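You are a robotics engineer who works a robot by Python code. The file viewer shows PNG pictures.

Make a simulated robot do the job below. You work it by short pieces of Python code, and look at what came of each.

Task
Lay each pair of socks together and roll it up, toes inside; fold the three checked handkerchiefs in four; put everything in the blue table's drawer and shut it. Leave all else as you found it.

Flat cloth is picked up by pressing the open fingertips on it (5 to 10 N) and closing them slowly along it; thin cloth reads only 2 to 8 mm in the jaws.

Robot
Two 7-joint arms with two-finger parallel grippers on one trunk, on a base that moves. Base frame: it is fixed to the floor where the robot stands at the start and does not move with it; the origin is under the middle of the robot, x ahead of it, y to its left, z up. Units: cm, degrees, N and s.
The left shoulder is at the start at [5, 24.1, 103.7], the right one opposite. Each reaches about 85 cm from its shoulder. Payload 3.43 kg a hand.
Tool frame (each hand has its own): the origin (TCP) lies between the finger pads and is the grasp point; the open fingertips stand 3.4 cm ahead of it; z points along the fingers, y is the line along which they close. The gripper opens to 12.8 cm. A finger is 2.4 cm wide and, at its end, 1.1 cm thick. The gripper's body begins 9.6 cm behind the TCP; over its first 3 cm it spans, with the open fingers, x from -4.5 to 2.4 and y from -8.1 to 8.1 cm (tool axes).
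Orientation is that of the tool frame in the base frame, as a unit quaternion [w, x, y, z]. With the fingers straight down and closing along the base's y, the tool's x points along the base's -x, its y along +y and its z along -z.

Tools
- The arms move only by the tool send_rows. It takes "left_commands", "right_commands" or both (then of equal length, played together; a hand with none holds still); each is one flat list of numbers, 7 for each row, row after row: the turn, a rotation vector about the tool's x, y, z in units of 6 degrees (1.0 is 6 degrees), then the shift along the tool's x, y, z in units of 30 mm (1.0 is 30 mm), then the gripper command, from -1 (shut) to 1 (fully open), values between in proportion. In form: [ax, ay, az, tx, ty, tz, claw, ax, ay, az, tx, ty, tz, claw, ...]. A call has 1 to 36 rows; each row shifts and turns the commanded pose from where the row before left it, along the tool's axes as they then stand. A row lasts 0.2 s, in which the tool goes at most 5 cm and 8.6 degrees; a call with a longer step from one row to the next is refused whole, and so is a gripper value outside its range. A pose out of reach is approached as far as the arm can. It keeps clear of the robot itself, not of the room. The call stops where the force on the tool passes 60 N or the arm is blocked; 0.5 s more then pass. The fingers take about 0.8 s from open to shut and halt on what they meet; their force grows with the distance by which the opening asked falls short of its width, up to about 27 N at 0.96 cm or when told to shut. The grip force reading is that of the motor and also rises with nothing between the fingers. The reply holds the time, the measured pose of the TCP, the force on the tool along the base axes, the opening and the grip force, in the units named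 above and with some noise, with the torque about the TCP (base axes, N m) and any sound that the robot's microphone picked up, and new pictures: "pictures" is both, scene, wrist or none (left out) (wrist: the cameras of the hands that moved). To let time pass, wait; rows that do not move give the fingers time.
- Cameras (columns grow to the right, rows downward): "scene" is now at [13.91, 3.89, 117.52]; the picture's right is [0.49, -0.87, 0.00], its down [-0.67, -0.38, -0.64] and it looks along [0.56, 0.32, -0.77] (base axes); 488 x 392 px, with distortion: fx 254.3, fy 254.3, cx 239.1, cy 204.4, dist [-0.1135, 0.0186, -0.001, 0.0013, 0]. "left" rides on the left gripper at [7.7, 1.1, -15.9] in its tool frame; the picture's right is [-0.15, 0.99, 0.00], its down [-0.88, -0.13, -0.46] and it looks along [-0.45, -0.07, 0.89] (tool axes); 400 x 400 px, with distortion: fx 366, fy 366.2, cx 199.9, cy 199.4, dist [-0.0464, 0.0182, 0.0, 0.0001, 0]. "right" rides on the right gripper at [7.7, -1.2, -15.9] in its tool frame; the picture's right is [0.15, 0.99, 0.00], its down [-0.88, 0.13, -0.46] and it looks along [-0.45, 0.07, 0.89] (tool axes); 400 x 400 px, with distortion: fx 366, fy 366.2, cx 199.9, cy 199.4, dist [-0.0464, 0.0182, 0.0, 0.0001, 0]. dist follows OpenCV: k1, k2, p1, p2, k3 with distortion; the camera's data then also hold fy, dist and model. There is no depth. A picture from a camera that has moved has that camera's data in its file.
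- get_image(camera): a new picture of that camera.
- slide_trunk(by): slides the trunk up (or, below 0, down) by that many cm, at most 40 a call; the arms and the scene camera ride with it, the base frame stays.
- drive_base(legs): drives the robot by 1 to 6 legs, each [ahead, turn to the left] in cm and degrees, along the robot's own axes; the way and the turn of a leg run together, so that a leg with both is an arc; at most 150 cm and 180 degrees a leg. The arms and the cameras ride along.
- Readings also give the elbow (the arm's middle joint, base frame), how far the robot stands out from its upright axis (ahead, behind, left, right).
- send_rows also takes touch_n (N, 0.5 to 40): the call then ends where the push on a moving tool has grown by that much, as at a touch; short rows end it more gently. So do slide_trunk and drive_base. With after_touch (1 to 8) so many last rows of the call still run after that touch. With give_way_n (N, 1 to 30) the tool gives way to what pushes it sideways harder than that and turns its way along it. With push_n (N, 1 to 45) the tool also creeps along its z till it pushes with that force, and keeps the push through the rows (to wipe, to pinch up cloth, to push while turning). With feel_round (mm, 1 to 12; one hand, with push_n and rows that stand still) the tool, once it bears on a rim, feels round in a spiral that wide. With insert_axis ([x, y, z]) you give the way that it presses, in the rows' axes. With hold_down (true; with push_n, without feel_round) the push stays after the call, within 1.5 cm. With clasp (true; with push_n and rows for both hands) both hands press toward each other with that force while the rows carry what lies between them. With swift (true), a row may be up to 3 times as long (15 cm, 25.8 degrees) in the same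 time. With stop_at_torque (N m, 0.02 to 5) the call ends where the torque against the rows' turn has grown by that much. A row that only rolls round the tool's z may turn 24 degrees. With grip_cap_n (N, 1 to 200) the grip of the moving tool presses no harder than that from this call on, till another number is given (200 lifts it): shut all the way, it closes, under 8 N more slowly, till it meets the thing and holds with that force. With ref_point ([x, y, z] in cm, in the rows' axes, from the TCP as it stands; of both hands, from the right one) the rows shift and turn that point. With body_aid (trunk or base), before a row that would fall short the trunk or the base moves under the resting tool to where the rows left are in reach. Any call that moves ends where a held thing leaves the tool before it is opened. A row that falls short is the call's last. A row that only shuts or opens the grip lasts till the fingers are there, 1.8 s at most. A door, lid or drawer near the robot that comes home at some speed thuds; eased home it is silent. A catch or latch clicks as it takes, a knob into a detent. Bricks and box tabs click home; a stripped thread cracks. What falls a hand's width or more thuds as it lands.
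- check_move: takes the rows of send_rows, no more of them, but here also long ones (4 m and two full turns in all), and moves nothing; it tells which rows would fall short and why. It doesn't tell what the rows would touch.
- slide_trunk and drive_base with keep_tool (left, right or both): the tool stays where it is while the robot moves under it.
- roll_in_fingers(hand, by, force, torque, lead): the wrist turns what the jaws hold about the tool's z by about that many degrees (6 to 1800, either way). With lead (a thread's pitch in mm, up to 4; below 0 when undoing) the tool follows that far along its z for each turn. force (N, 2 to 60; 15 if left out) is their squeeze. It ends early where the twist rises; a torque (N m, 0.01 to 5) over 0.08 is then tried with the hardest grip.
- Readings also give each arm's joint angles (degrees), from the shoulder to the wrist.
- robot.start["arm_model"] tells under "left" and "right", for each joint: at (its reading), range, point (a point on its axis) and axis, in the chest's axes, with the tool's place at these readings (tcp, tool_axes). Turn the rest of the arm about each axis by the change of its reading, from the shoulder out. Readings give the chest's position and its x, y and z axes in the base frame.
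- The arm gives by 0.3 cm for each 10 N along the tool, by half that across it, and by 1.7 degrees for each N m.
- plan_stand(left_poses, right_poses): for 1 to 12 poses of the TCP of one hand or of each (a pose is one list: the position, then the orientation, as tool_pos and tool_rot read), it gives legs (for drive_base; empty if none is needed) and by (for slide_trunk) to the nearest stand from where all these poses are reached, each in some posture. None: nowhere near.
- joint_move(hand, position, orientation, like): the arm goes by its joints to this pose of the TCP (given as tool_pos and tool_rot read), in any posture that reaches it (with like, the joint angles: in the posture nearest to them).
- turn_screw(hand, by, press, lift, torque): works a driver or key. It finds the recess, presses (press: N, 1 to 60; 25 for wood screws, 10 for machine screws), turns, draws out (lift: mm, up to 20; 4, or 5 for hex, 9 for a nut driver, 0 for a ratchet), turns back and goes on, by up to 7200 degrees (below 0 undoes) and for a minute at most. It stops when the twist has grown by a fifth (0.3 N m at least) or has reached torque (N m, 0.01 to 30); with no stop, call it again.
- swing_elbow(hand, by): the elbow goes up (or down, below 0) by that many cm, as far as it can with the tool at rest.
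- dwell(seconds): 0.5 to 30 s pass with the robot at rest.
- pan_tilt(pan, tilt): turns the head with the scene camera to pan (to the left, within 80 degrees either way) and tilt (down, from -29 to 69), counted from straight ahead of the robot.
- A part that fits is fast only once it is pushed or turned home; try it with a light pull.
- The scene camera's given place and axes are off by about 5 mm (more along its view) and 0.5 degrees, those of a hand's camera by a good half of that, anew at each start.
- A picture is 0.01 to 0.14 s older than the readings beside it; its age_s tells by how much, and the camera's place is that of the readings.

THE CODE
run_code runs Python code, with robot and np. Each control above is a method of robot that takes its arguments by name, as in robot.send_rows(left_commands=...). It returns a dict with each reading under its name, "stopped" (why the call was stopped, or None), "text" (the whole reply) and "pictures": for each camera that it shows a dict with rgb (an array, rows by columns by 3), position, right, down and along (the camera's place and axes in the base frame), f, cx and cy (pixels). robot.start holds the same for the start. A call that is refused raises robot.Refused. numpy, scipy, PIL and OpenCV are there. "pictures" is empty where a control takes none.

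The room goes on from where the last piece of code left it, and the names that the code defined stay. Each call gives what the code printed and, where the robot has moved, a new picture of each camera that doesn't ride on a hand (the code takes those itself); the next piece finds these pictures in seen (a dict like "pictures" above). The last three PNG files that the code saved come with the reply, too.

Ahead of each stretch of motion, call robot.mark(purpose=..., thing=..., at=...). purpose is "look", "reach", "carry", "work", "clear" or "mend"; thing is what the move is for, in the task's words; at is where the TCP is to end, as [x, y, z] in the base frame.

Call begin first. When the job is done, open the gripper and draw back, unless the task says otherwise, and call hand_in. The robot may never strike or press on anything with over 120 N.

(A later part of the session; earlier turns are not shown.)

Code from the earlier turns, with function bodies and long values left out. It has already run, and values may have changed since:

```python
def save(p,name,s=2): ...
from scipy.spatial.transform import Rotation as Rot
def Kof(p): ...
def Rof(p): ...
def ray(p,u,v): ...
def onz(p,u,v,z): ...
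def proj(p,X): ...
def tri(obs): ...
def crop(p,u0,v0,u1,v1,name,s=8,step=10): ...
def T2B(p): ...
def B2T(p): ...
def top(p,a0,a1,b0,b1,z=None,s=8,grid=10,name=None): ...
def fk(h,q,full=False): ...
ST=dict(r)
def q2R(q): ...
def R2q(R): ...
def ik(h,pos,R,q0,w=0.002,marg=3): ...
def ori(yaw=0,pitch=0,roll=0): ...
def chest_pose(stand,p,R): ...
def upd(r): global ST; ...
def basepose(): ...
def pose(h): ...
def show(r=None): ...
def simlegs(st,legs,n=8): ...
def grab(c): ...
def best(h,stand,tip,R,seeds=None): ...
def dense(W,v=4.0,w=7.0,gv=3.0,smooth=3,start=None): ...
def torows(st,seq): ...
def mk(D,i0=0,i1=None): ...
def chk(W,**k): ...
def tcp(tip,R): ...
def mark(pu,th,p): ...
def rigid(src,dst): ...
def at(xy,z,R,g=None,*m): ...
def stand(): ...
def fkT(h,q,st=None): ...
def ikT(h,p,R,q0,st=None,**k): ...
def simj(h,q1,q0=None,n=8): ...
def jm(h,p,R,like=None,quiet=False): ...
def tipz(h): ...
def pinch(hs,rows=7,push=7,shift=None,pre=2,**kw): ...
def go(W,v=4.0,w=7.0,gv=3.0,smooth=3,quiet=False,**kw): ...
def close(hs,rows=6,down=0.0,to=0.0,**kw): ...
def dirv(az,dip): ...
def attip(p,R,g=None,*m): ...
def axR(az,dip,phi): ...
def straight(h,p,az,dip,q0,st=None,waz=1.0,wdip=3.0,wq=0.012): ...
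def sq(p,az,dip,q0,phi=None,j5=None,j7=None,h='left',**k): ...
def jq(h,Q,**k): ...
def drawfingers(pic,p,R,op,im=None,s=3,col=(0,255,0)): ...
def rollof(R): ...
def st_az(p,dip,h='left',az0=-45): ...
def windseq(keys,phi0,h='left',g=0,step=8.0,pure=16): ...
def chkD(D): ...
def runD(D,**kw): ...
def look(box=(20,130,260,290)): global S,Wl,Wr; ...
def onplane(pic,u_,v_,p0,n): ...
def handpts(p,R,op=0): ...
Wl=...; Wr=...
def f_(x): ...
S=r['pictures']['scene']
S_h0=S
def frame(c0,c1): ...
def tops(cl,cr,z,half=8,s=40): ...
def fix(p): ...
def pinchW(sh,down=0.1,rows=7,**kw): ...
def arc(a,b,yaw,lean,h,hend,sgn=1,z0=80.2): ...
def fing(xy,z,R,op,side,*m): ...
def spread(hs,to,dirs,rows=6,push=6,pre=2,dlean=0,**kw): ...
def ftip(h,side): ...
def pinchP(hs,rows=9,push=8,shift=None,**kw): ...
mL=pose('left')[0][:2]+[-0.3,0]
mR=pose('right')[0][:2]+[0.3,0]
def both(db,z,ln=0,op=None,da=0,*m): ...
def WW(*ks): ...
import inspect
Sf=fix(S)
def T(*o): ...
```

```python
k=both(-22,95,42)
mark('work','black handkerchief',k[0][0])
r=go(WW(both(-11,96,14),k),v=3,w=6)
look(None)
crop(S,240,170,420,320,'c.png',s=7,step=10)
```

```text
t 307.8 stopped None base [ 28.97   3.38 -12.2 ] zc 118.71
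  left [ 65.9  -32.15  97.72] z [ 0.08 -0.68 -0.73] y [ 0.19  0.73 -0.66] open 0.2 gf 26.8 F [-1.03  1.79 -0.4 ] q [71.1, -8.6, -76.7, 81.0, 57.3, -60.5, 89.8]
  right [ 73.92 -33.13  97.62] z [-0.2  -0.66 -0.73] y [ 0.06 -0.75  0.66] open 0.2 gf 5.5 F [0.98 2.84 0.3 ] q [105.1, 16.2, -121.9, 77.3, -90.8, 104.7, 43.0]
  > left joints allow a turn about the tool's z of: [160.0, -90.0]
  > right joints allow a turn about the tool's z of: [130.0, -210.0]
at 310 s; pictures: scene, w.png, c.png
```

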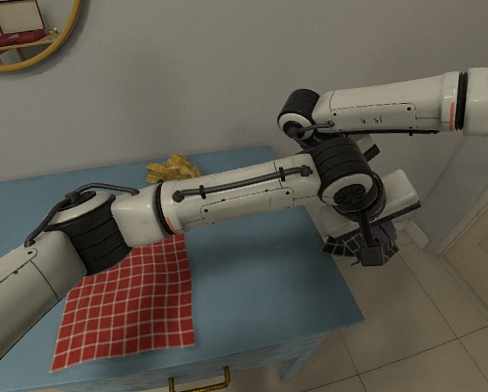

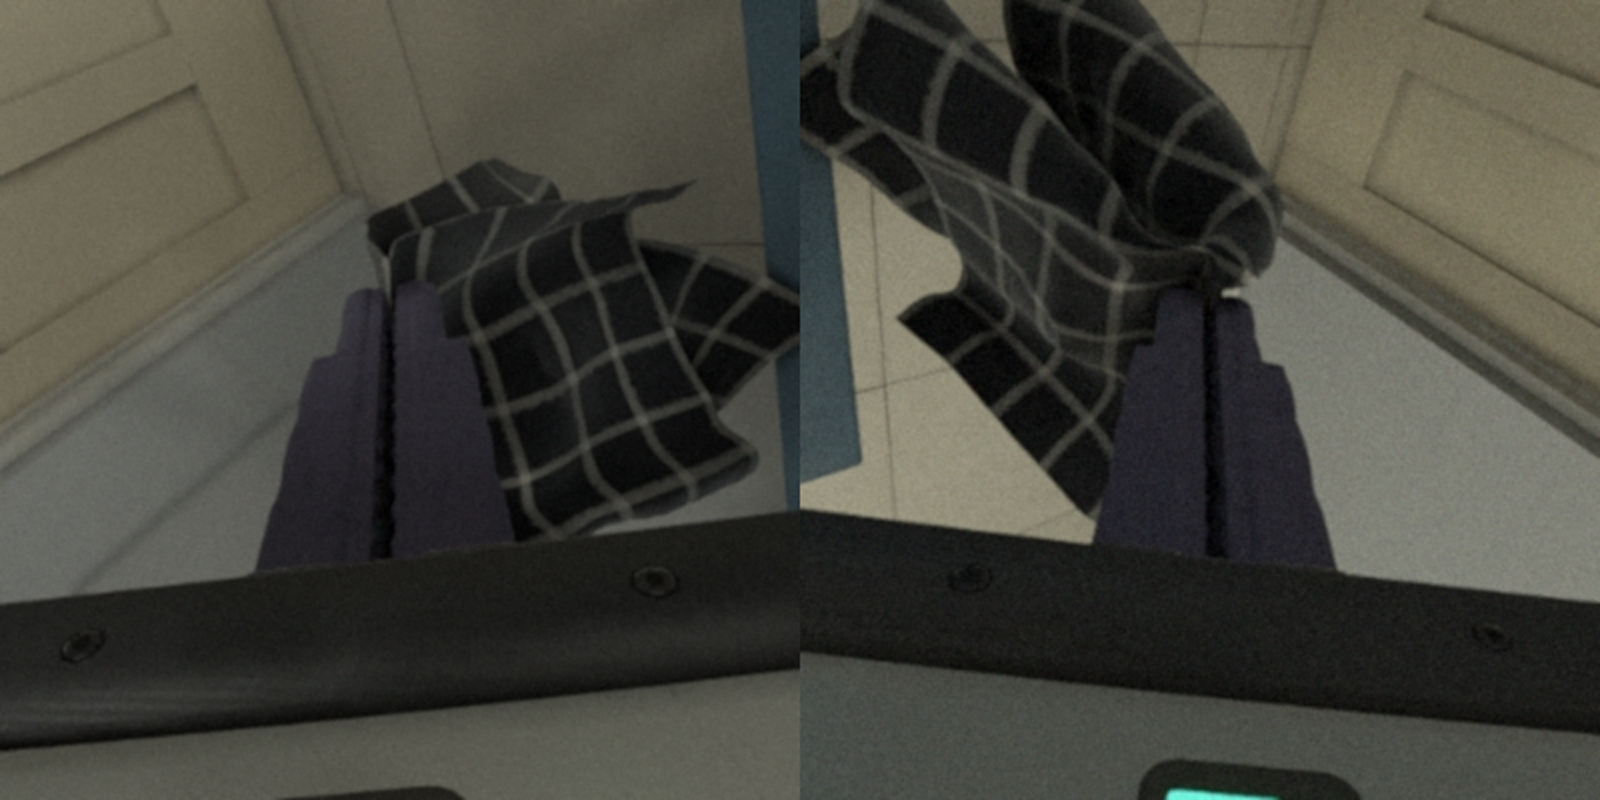

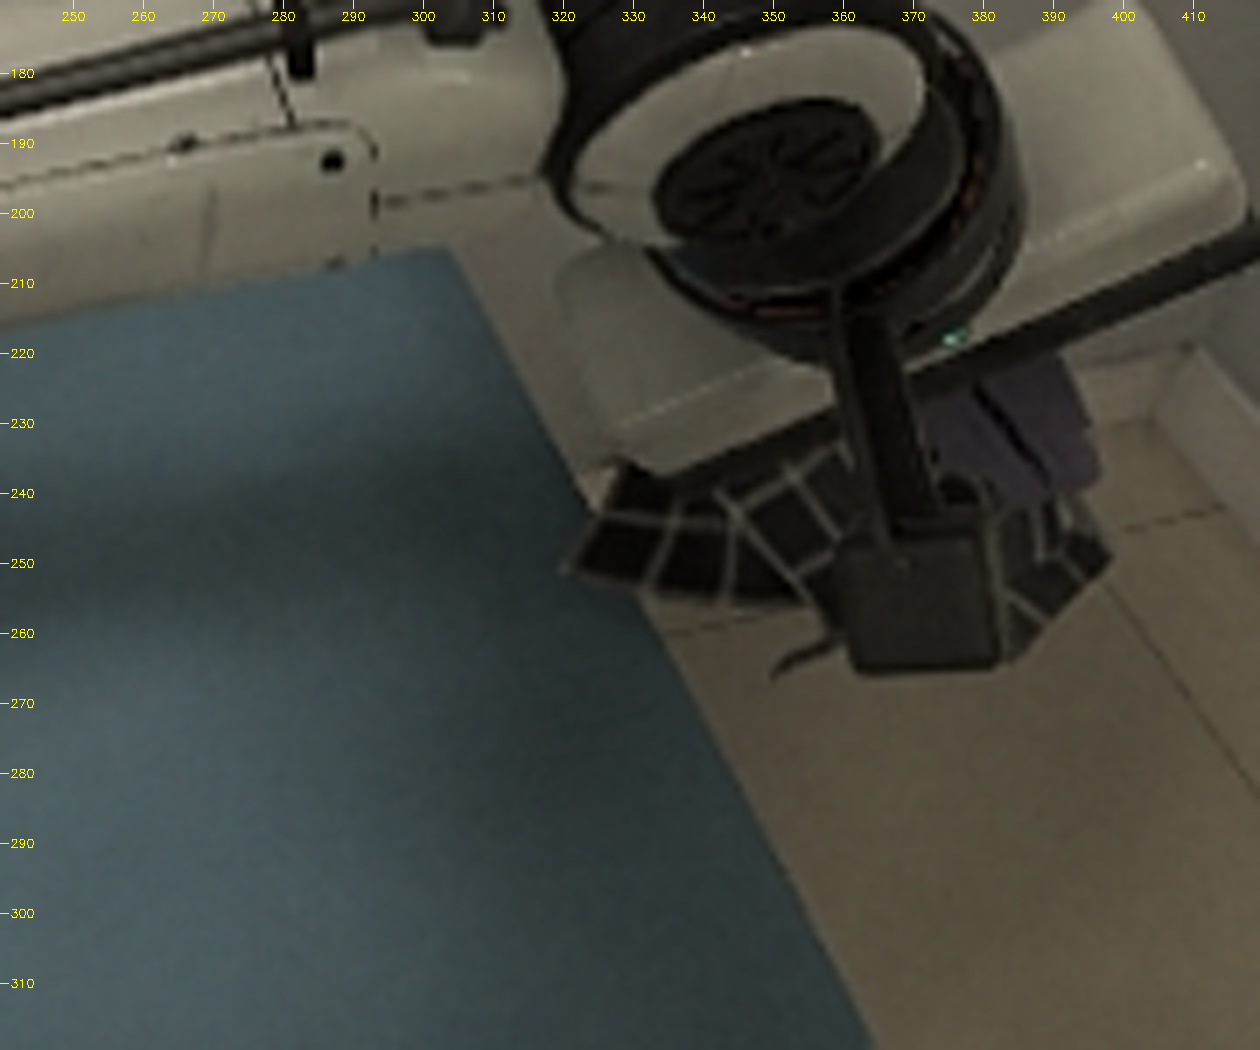

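```python
Sf=fix(S)
print('D',T((Sf,350,266.5),(Wl,347,92),(Wr,49,159)))
print('C',B2T(onz(Sf,320,251,80.2)))
print('A',T((Wl,379,230),(Wr,20,50)),T((Wl,376,224),(Wr,20,50)))
print('B',T((Wl,315,106),(Wr,73,146)))
print('E',T((Sf,384,264),(Wl,246,80)))
for h in ['left','right']: print(h,tipz(h),ftip(h,1),ftip(h,-1))
crop(Wl,150,60,400,290,'l.png',s=5,step=20)
crop(Wr,0,0,260,270,'r.png',s=5,step=20)
print([k for k in ST.keys()])
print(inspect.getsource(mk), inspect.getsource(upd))
```

```text
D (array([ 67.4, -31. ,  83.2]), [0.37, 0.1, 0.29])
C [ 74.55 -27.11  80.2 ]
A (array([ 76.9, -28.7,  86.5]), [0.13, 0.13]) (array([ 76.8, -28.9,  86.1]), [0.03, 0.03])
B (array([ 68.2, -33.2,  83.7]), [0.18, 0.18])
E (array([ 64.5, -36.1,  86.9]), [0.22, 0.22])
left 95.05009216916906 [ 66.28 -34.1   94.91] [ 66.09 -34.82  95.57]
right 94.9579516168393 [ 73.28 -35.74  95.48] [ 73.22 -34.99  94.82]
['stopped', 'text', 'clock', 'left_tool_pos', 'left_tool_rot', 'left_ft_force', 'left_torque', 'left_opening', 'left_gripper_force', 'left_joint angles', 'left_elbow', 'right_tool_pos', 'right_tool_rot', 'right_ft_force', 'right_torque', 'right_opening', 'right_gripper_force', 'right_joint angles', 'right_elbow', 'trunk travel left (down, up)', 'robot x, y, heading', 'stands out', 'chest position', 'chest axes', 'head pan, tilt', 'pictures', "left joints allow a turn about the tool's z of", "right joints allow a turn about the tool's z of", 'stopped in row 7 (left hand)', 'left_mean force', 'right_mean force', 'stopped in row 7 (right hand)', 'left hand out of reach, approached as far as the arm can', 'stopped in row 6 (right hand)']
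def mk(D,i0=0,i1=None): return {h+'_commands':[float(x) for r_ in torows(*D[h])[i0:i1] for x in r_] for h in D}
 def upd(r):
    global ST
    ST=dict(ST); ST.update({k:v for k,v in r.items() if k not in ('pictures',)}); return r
at 310 s; pictures: l.png, r.png
```

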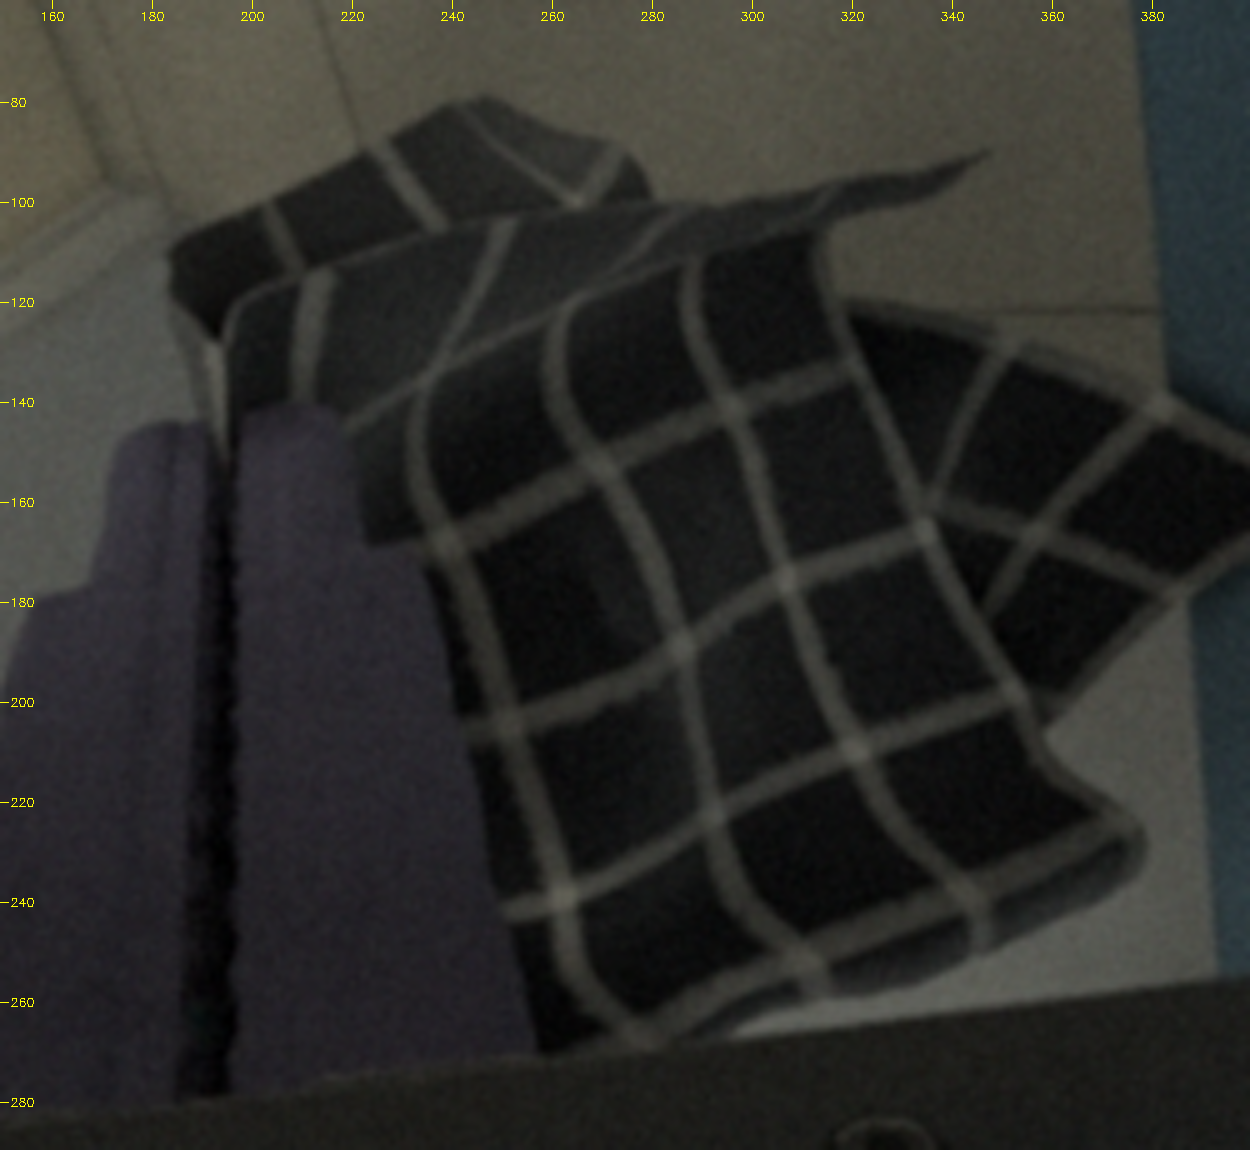

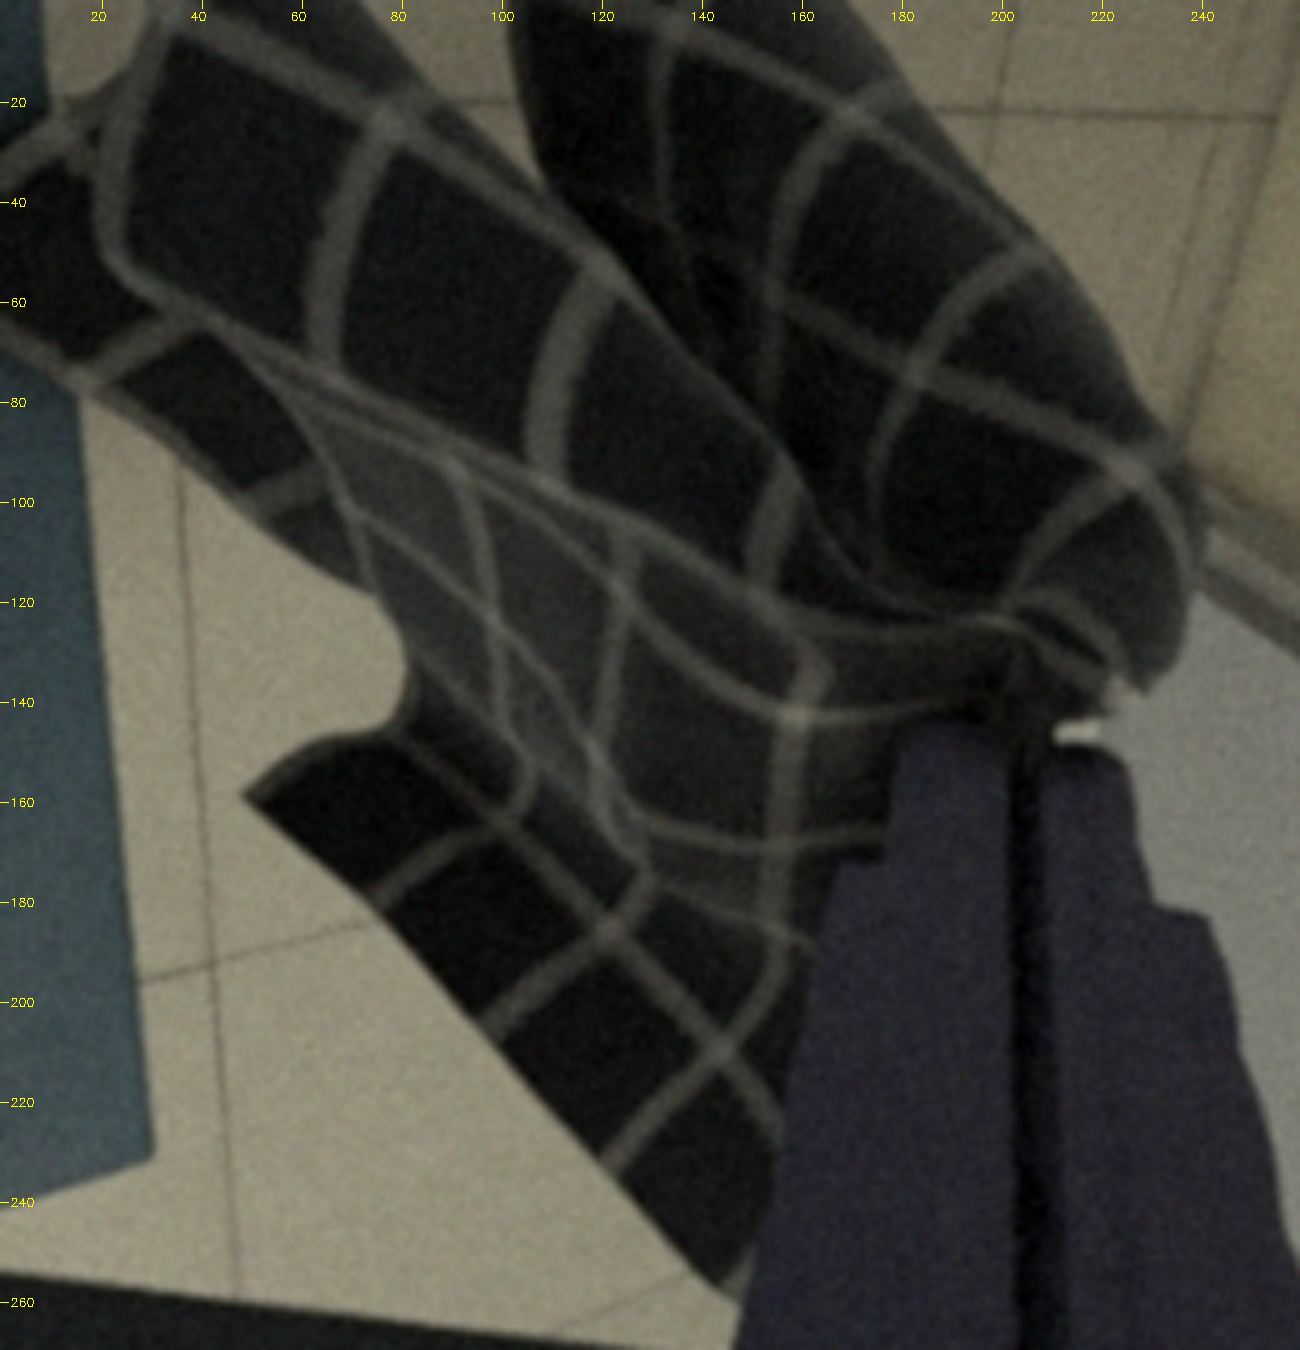

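```python
pics={k:v for k,v in globals().items() if isinstance(v,dict) and 'rgb' in v}
print({k:(v['rgb'].shape,np.round(B2T(np.array(v['position'])),0).tolist()) for k,v in pics.items()})
import os,glob,time
print([(f,round(time.time()-os.path.getmtime(f))) for f in sorted(glob.glob('*.png'),key=os.path.getmtime)])
```

```text
{'P0': ((392, 488, 3), [14.0, -1.0, 118.0]), 'W0l': ((400, 400, 3), [48.0, 30.0, 105.0]), 'W0r': ((400, 400, 3), [35.0, -11.0, 100.0]), 'P1': ((392, 488, 3), [13.0, 4.0, 120.0]), 'P2': ((392, 488, 3), [12.0, -5.0, 115.0]), 'P3': ((392, 488, 3), [8.0, 13.0, 128.0]), 'P4': ((392, 488, 3), [37.0, 85.0, 128.0]), 'P5': ((392, 488, 3), [38.0, 80.0, 126.0]), 'Wr': ((400, 400, 3), [84.0, -22.0, 107.0]), 'Wl': ((400, 400, 3), [57.0, -20.0, 107.0]), 'P6': ((392, 488, 3), [51.0, 77.0, 126.0]), 'S': ((392, 488, 3), [44.0, 0.0, 133.0]), 'S_rolls': ((392, 488, 3), [39.0, 79.0, 133.0]), 'S_h0': ((392, 488, 3), [44.0, 0.0, 133.0]), 'Sf': ((392, 488, 3), [44.0, 0.0, 133.0])}
[('s0.png', 5578), ('s1.png', 5561), ('wl.png', 5543), ('t0.png', 5515), ('t1.png', 5514), ('s2.png', 5431), ('wr.png', 5171), ('t.png', 886), ('s.png', 355), ('w.png', 247), ('c.png', 247), ('l.png', 42), ('r.png', 41)]
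at 310 s; pictures: none, as the robot has not moved
```

```python
top(fix(S_h0),52,125,-32,40,s=14,name='t.png')
top(fix(S),52,100,-32,40,s=14,name='t1.png')
```

```text
at 310 s; pictures: t.png, t1.png
```

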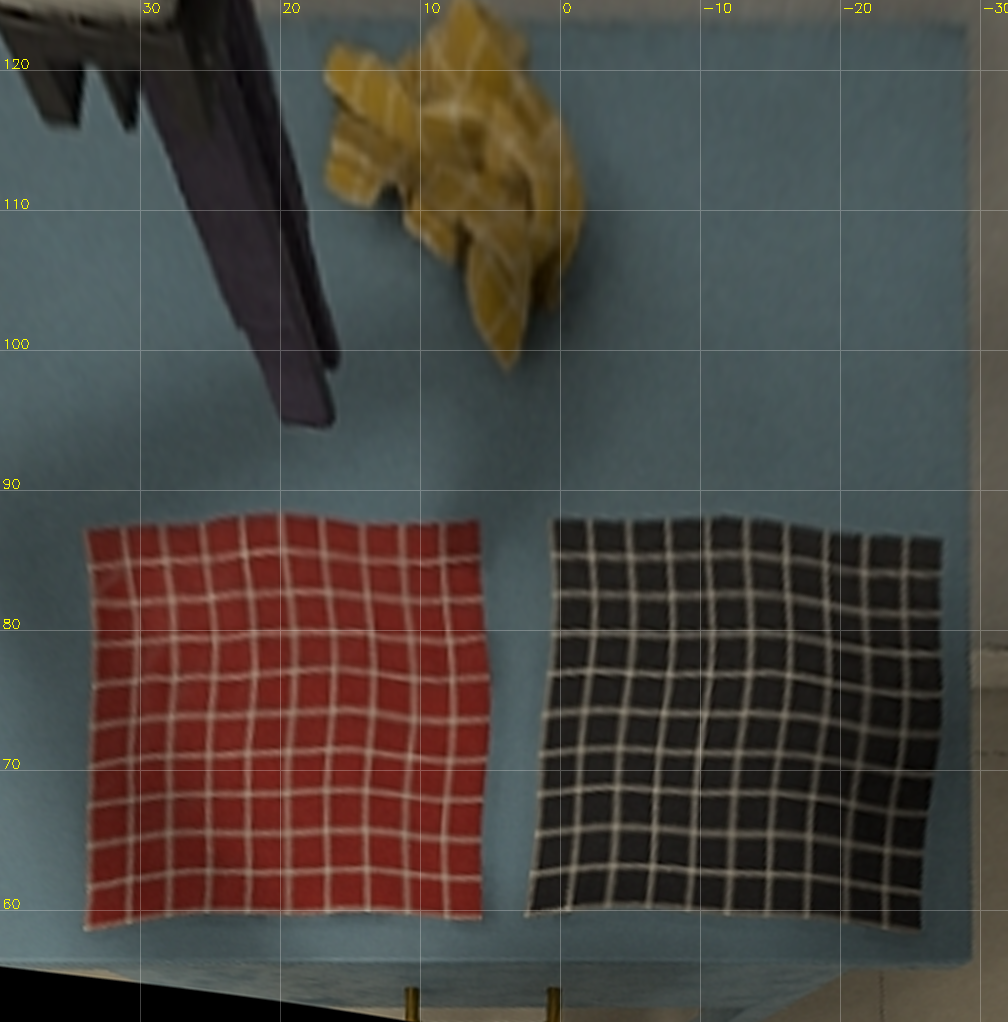

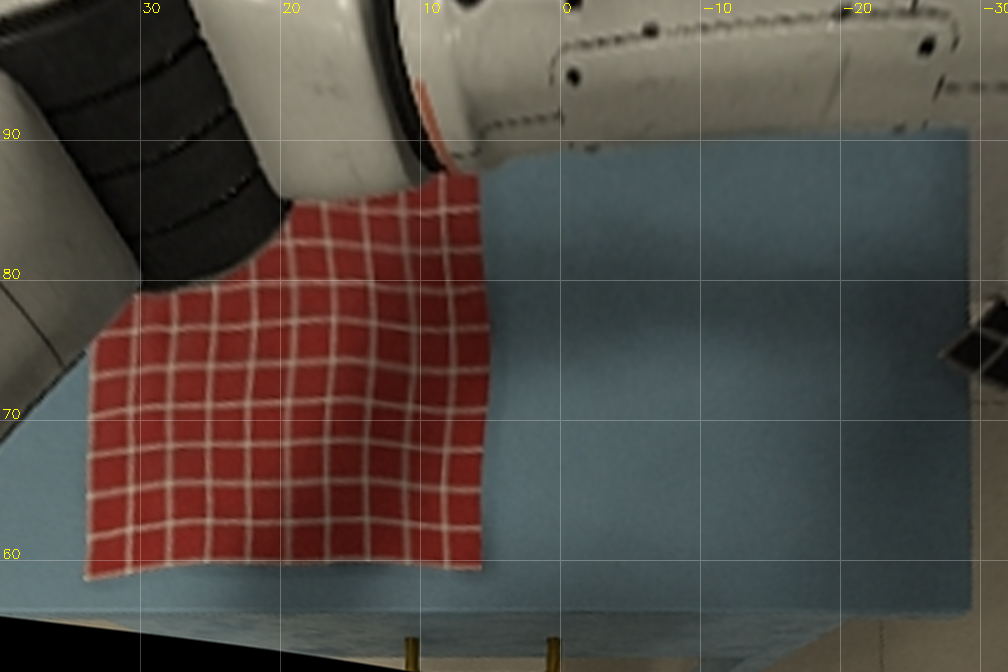

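```python
def U(v): v=np.array(v,float); return v/np.linalg.norm(v)
def pair(F,r,f,op=None,gap=7.3,sp=11,*m):
    r=U(r); f=np.array(f,float); f=U(f-r*(f@r)); Rp=np.stack([r,np.cross(-f,r),-f],1)
    return attip(np.array(F)-gap*r,Rp@ori(0,sp),op,*m),attip(np.array(F,float),Rp@ori(-180,sp),op,*m)
sd=lambda x:np.sin(np.radians(x)); cd=lambda x:np.cos(np.radians(x))
def hang(F,t,l,**k): return pair(F,[cd(t),0,sd(t)],np.array([sd(t),0,-cd(t)])*cd(l)+np.array([0,-1,0])*sd(l),**k)
def lie(F,t,l,**k): return pair(F,[cd(t),sd(t),0],np.array([sd(t),-cd(t),0])*sd(l)+np.array([0,0,-1])*cd(l),**k)
def mid(F,t,q,l,**k): # q: 0 hanging .. 90 lying
    return pair(F,[cd(t),sd(t)*sd(q),sd(t)*cd(q)],U([sd(t)*0.7,-sd(l),-cd(l)]),**k)
for a0 in [75,78]:
  for b0 in [-36,-38]:
    W=WW(hang([a0,b0,101],40,35),hang([a0,b0,90],40,35),mid([a0,b0+4,86.5],40,45,30),lie([a0,b0+10,83.5],40,32),lie([a0,-18,82.5],40,32),lie([a0,-9,81.5],40,32))
    print(a0,b0); chk(W,v=3)
```

```text
75 -36
27 rows: left hand would fall short: row 7, 8, 9, 10, 11, 14, 15, 16 (row 7: the arm would meet the robot's body; short by 0.5 cm and 5.0 degrees; another posture of the arm reaches the last pose; with body_aid the robot looks for a place from which the rows are in reach)
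right hand would fall short: row 11 (row 11: the arm would meet the other arm; short by 0.6 cm and 0.0 degrees; the last pose is in reach with the trunk moved by -30.0 cm; with body_aid the robot looks for a place from which the rows are in reach)
75 -38
27 rows: left hand would fall short: row 6, 7, 8, 9, 10, 11, 14, 15, 16 (row 6: the arm would meet the robot's body; short by 0.7 cm and 7.0 degrees; another posture of the arm reaches the last pose; with body_aid the robot looks for a place from which the rows are in reach)
right hand would fall short: row 10, 14, 15, 18 (row 10: the arm would meet the other arm; short by 0.5 cm and 0.0 degrees; the last pose is in reach with the trunk moved by -30.0 cm; with body_aid the robot looks for a place from which the rows are in reach)
78 -36
27 rows: left hand would fall short: row 7, 8, 9, 10, 11, 12, 15, 16 (row 7: the arm would meet the robot's body; short by 0.5 cm and 4.0 degrees; another posture of the arm reaches the last pose; with body_aid the robot looks for a place from which the rows are in reach)
right hand would fall short: row 18 (row 18: the arm would meet the other arm; short by 0.9 cm and 4.0 degrees; the last pose is in reach with the trunk moved by -25.0 cm; with body_aid the robot looks for a place from which the rows are in reach)
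78 -38
27 rows: left hand would fall short: row 6, 7, 8, 9, 10, 11, 14, 15, 16 (row 6: the arm would meet the robot's body; short by 0.9 cm and 7.0 degrees; another posture of the arm reaches the last pose; with body_aid the robot looks for a place from which the rows are in reach)
right hand would fall short: row 14, 15 (row 14: the arm would meet the other arm; short by 0.4 cm and 3.0 degrees; the last pose is in reach with the trunk moved by -25.0 cm; with body_aid the robot looks for a place from which the rows are in reach)
at 310 s; pictures: scene
```

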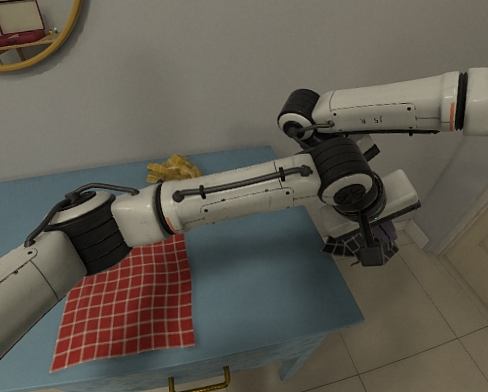

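```python
import re
def ck(W,**k):
    D=dense(W,**k); n=len(next(iter(D.values()))[1])
    if n>36:
        idx=np.unique(np.linspace(0,n-1,36).round().astype(int)); D={h:(D[h][0],[D[h][1][i] for i in idx]) for h in D}
    t=robot.check_move(**mk(D))['text']
    return '%d: '%n+' | '.join(re.sub(r'; (another|no clear|the last pose|it does|with body_aid).*','',l) for l in t.split('\n'))
for a0 in [82,86]:
  for b0 in [-36,-38]:
   for l in [38,46]:
    k=dict(sp=13)
    W=WW(hang([a0,b0,101],38,l,**k),hang([a0,b0,90],38,l,**k),mid([a0,b0+4,86.5],38,45,l-5,**k),lie([a0-1,b0+10,83.5],38,l-5,**k),lie([a0-2,-18,82.5],38,32,**k),lie([a0-3,-9,81.5],38,32,**k))
    print(a0,b0,l,ck(W,v=3))
```

```text
82 -36 38 26: left hand would fall short: row 9, 10, 11, 12, 13, 14, 15, 19, 20, 21, 22 (row 9: the arm would meet the robot's body; short by 1.6 cm and 0.0 degrees | right hand would fall short: row 21 (row 21: the arm would meet the other arm; short by 2.1 cm and 0.0 degrees
82 -36 46 26: left hand would fall short: row 12, 13, 14, 15, 22, 23 (row 12: the arm would meet the robot's body; short by 0.6 cm and 5.0 degrees
82 -38 38 27: left hand would fall short: row 7, 8, 9, 10, 11, 12, 13, 14, 15, 16, 18, 19, 20 (row 7: the arm would meet the robot's body; short by 1.4 cm and 4.0 degrees | right hand would fall short: row 17 (row 17: the arm would meet the other arm; short by 0.9 cm and 4.0 degrees
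82 -38 46 27: left hand would fall short: row 10, 11, 12, 13, 14, 15, 16, 20, 21, 22, 23 (row 10: the arm would meet the robot's body; short by 1.6 cm and 0.0 degrees | right hand would fall short: row 24 (row 24: the arm would meet the other arm; short by 1.1 cm and 0.0 degrees
86 -36 38 26: left hand would fall short: row 10, 11, 12, 13, 14, 15, 19 (row 10: the arm would meet the robot's body; short by 2.5 cm and 0.0 degrees | right hand would fall short: row 19 (row 19: the arm would meet the other arm; short by 1.0 cm and 3.0 degrees
86 -36 46 26: left hand would fall short: row 12, 13, 14, 15, 21, 22, 23, 24 (row 12: the arm would meet the robot's body; short by 0.6 cm and 5.0 degrees | right hand would fall short: row 24 (row 24: the arm would meet the other arm; short by 2.1 cm and 0.0 degrees
86 -38 38 27: left hand would fall short: row 7, 8, 9, 10, 11, 12, 13, 14, 15 (row 7: the arm would meet the robot's body; short by 1.5 cm and 4.0 degrees | right hand would fall short: row 16 (row 16: the arm would meet the other arm; short by 0.8 cm and 4.0 degrees
86 -38 46 27: left hand would fall short: row 10, 11, 12, 13, 14, 15, 19, 20, 21, 22, 23, 24 (row 10: the arm would meet the robot's body; short by 1.7 cm and 0.0 degrees | right hand would fall short: row 24 (row 24: the arm would meet the other arm; short by 2.0 cm and 0.0 degrees
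at 310 s; pictures: scene
```

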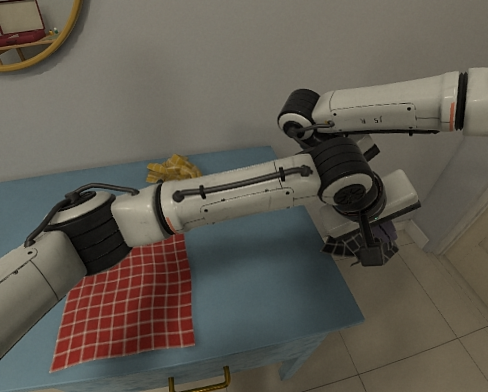

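```python
def rotW(W,dh,dz=0,dxy=(0,0)):
    """poses as seen if the base had turned by dh and the trunk moved by dz"""
    c=np.r_[basepose()[:2],0]; M=Rot.from_euler('z',-dh,degrees=True).as_matrix()
    return {h:[(M@(np.array(w[0])-c-np.r_[dxy,0])+c-[0,0,dz],M@w[1])+tuple(w[2:]) for w in W[h]] for h in W}
a0=78;b0=-38;l=36
for dh,dz in [(0,-10),(-12,0),(-12,-8),(-20,0),(-20,-8)]:
    k=dict(sp=13)
    W=WW(hang([a0,b0,101],38,l,**k),hang([a0,b0,90],38,l,**k),mid([a0,b0+4,86.5],38,45,l-5,**k),lie([a0-1,b0+10,83.5],38,l-5,**k),lie([a0-2,-20,82.5],38,30,**k),lie([a0-3,-11,81.5],38,28,**k))
    print(dh,dz,ck(rotW(W,dh,dz),v=3))
```

```text
0 -10 26: left hand would fall short: row 6, 7, 8, 10, 11, 12, 13, 14, 15, 16, 18, 19, 20, 21, 22 (row 6: the arm would meet the robot's body; short by 1.9 cm and 7.0 degrees | right hand would fall short: row 21 (row 21: the arm would meet the other arm; short by 2.1 cm and 0.0 degrees
-12 0 27: left hand would fall short: row 14, 15, 16 (row 14: the arm would meet the robot's body; short by 0.4 cm and 7.0 degrees
-12 -8 27: left hand would fall short: row 14, 15, 16, 23, 24, 25 (row 14: the arm would meet the robot's body; short by 0.2 cm and 4.0 degrees | right hand would fall short: row 24, 25 (row 24: the arm would meet the other arm; short by 0.9 cm and 0.0 degrees
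-20 0 28: right hand would fall short: row 23, 24, 25, 26, 27, 28 (row 23: the arm would meet the robot's body; short by 0.5 cm and 0.0 degrees
-20 -8 29: right hand would fall short: row 25, 26, 27, 28, 29 (row 25: the arm would meet the robot's body; short by 2.9 cm and 0.0 degrees
at 310 s; pictures: scene
```

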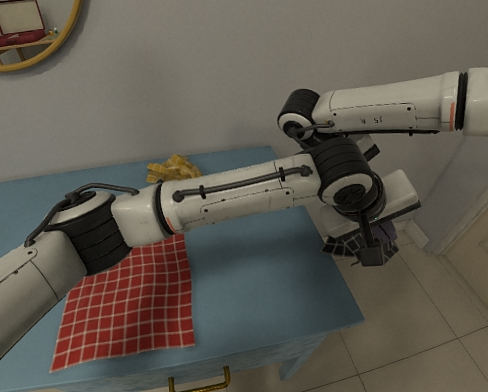

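```python
def pr(F,d,yaw,pit,l,op=None,sp=13):
    Rp=Rot.from_euler('z',yaw,degrees=True).as_matrix()@Rot.from_euler('x',-l,degrees=True).as_matrix()@Rot.from_euler('y',-pit,degrees=True).as_matrix()
    return attip(np.array(F)-7.3*U(d),Rp@ori(0,sp),op),attip(np.array(F,float),Rp@ori(-180,sp),op)
for a0 in [74,78]:
 for b0 in [-36,-38]:
  for pit in [8,18]:
    t=36
    W=WW(pr([a0,b0,101],[cd(t),0,sd(t)],0,pit,42),pr([a0,b0,91],[cd(t),0,sd(t)],0,pit,42),pr([a0,b0+5,87],[cd(t),sd(t)*.7,sd(t)*.7],4,pit*.7,42),pr([a0,b0+11,84],[cd(t),sd(t),0.1],10,2,40),pr([a0,-19,82.5],[cd(t),sd(t),0],20,0,34),pr([a0,-10,81.5],[cd(t),sd(t),0],26,0,28))
    print(a0,b0,pit,ck(W,v=3))
```

```text
74 -36 8 18: every row is in reach
74 -36 18 19: left hand would fall short: row 6 (row 6: the arm would meet the robot's body; short by 1.9 cm and 2.0 degrees
74 -38 8 19: left hand would fall short: row 4, 6, 7 (row 4: the arm would meet the robot's body; short by 0.4 cm and 2.0 degrees
74 -38 18 20: left hand would fall short: row 5, 6 (row 5: the arm would meet the robot's body; short by 0.8 cm and 5.0 degrees
78 -36 8 18: every row is in reach
78 -36 18 19: left hand would fall short: row 6, 8 (row 6: the arm would meet the robot's body; short by 1.0 cm and 1.0 degrees
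78 -38 8 19: left hand would fall short: row 5, 7 (row 5: the arm would meet the robot's body; short by 1.0 cm and 1.0 degrees
78 -38 18 20: left hand would fall short: row 5, 6 (row 5: the arm would meet the robot's body; short by 1.2 cm and 5.0 degrees
at 310 s; pictures: scene
```

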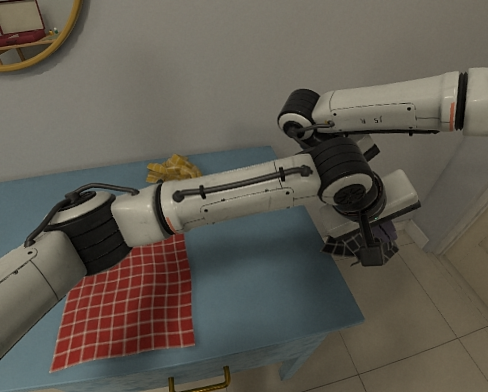

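```python
t=36; a0=75;b0=-36.8
k=pr([a0,b0,101.5],[cd(t),0,sd(t)],0,10,44)
print(ck(WW(k),v=2))
mark('work','black handkerchief',k[1][0])
r=go(WW(k),v=2,w=4)
look(None)
crop(S,270,170,420,300,'c.png',s=8,step=10)
```

```text
6: every row is in reach
t 311.5 stopped None base [ 28.97   3.38 -12.2 ] zc 118.79
  left [ 67.81 -34.69  99.47] z [ 0.4  -0.64 -0.66] y [-0.    0.72 -0.69] open 0.2 gf 26.2 F [0.31 2.77 1.7 ] q [72.0, -16.5, -80.1, 78.9, 34.0, -67.2, 117.9]
  right [ 75.16 -34.51 103.91] z [-0.06 -0.69 -0.72] y [ 0.   -0.72  0.69] open 0.23 gf 5.3 F [ 0.1  3.6 -1.2] q [113.2, 20.2, -120.7, 84.2, -94.4, 104.6, 44.2]
  > left joints allow a turn about the tool's z of: [110.0, -10.0]
  > right joints allow a turn about the tool's z of: [130.0, -210.0]
at 312 s; pictures: scene, w.png, c.png
```

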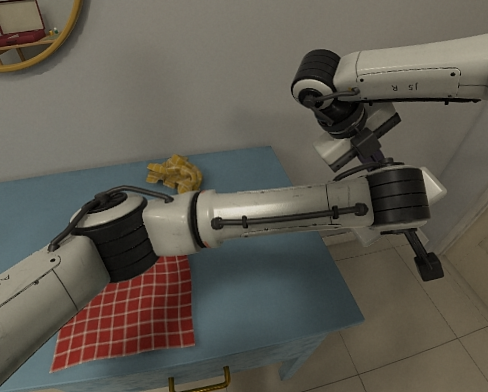

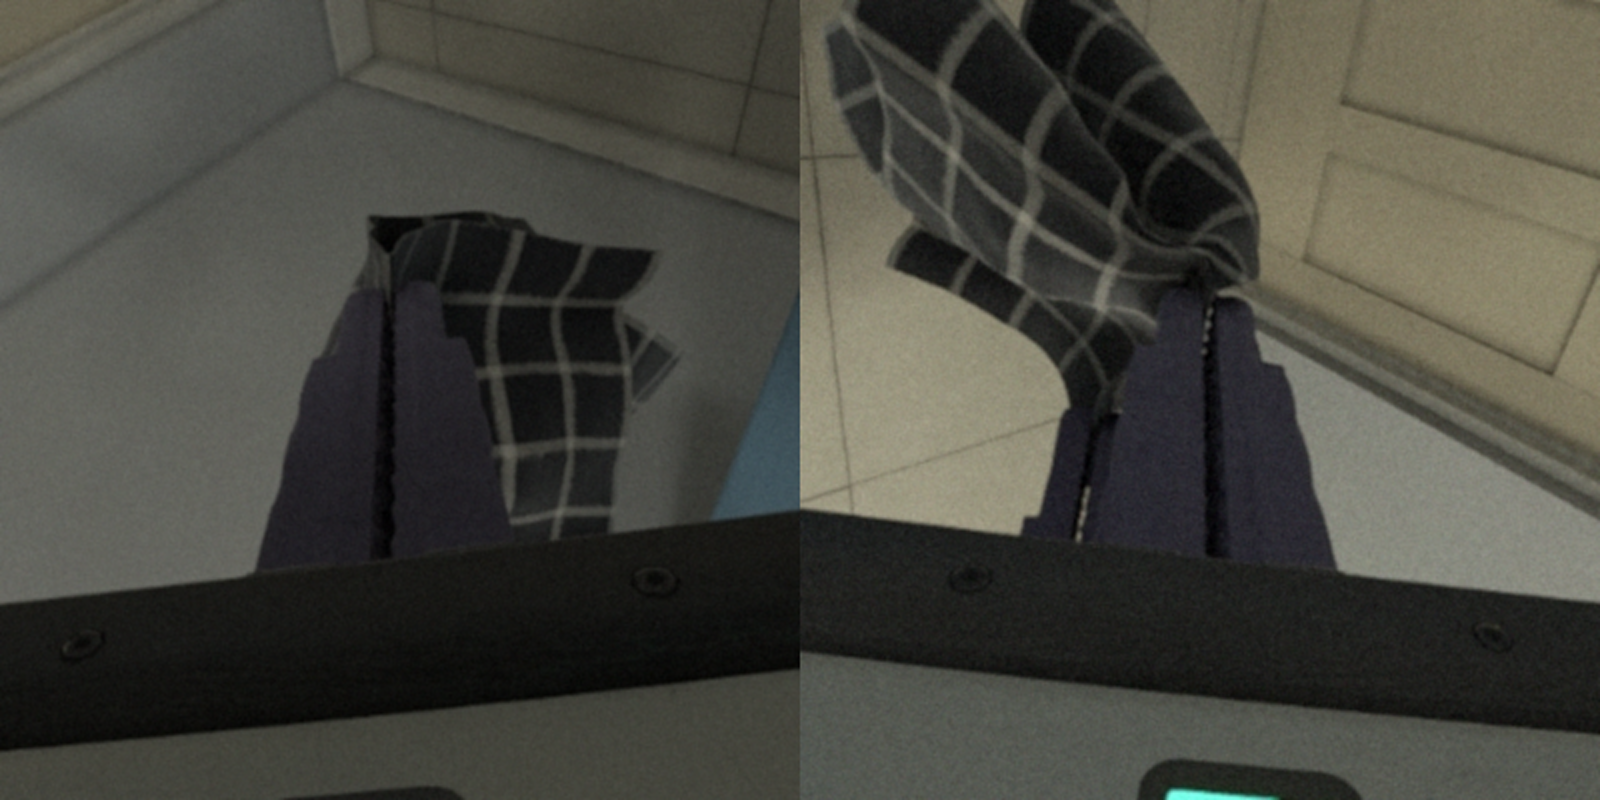

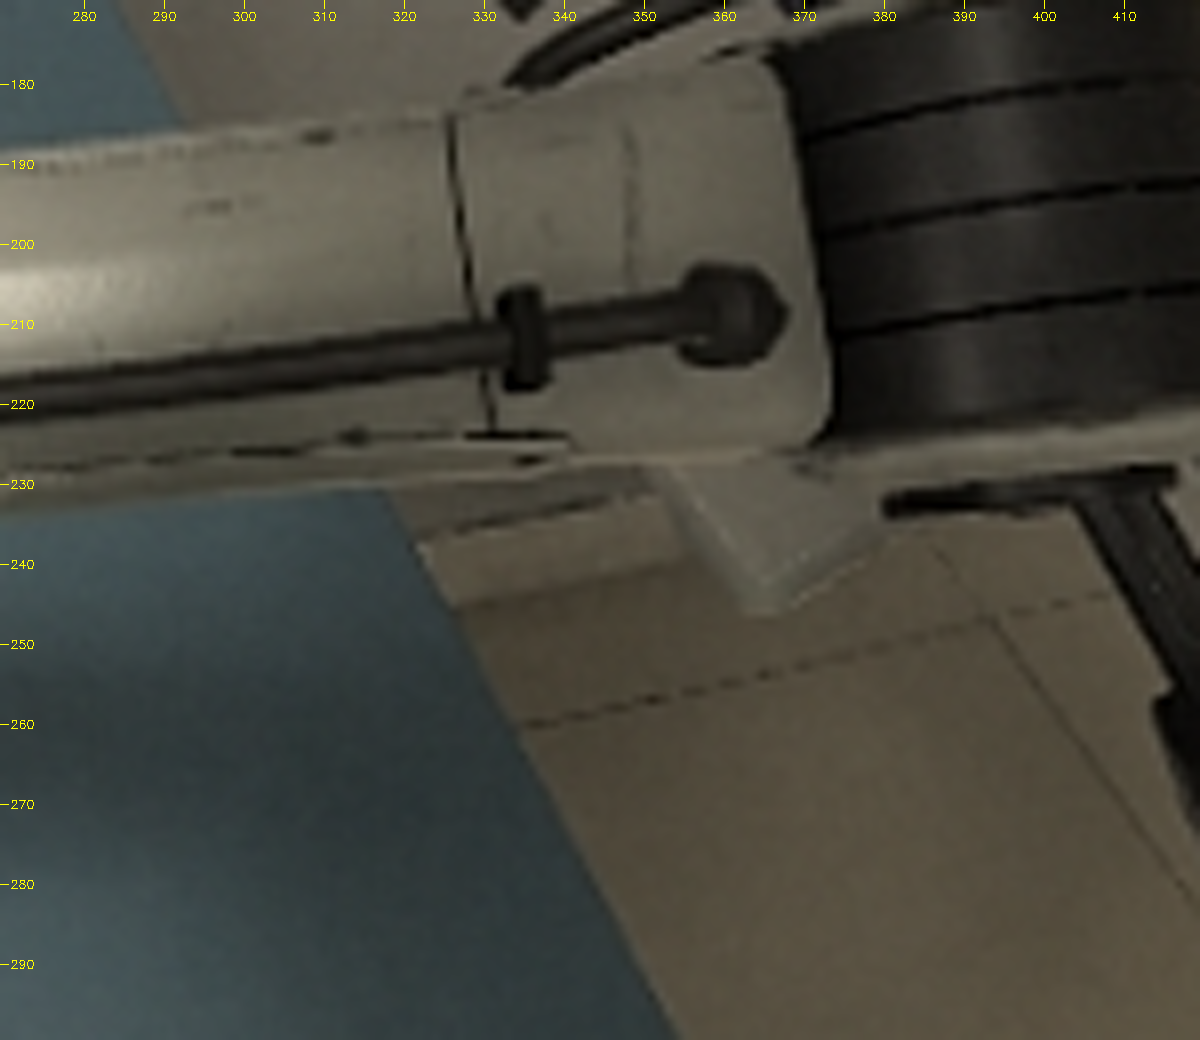

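```python
print('D',T((Wl,329,126),(Wr,43,131)))
print('B',T((Wl,309,151),(Wr,59,110)))
print('l2',T((Wl,315,185),(Wr,42,88)))
print('l3',T((Wl,311,222),(Wr,40,42)),T((Wl,311,222),(Wr,42,80)))
print('l4',T((Wl,305,257),(Wr,40,42)),T((Wl,305,257),(Wr,22,8)))
print('C',T((Wl,342,178),(Wr,13,15)),T((Wl,342,178),(Wr,18,55)))
crop(Wl,150,80,400,290,'l.png',s=5,step=20)
crop(Wr,0,0,260,270,'r.png',s=5,step=20)
```

```text
D (array([ 72.2, -33.9,  87. ]), [0.02, 0.02])
B (array([ 74.2, -34.7,  88.2]), [0.08, 0.08])
l2 (array([ 76.2, -33.3,  89.2]), [0.05, 0.05])
l3 (array([ 79.4, -32.7,  90.2]), [0.06, 0.06]) (array([ 77.4, -32.2,  91.6]), [0.05, 0.05])
l4 (array([ 79.9, -31.6,  93. ]), [0.07, 0.07]) (array([ 81.4, -31.6,  92.1]), [0.33, 0.33])
C (array([ 80.1, -33.3,  84. ]), [0.2, 0.2]) (array([ 77.8, -32.6,  86.1]), [0.22, 0.22])
at 312 s; pictures: l.png, r.png
```

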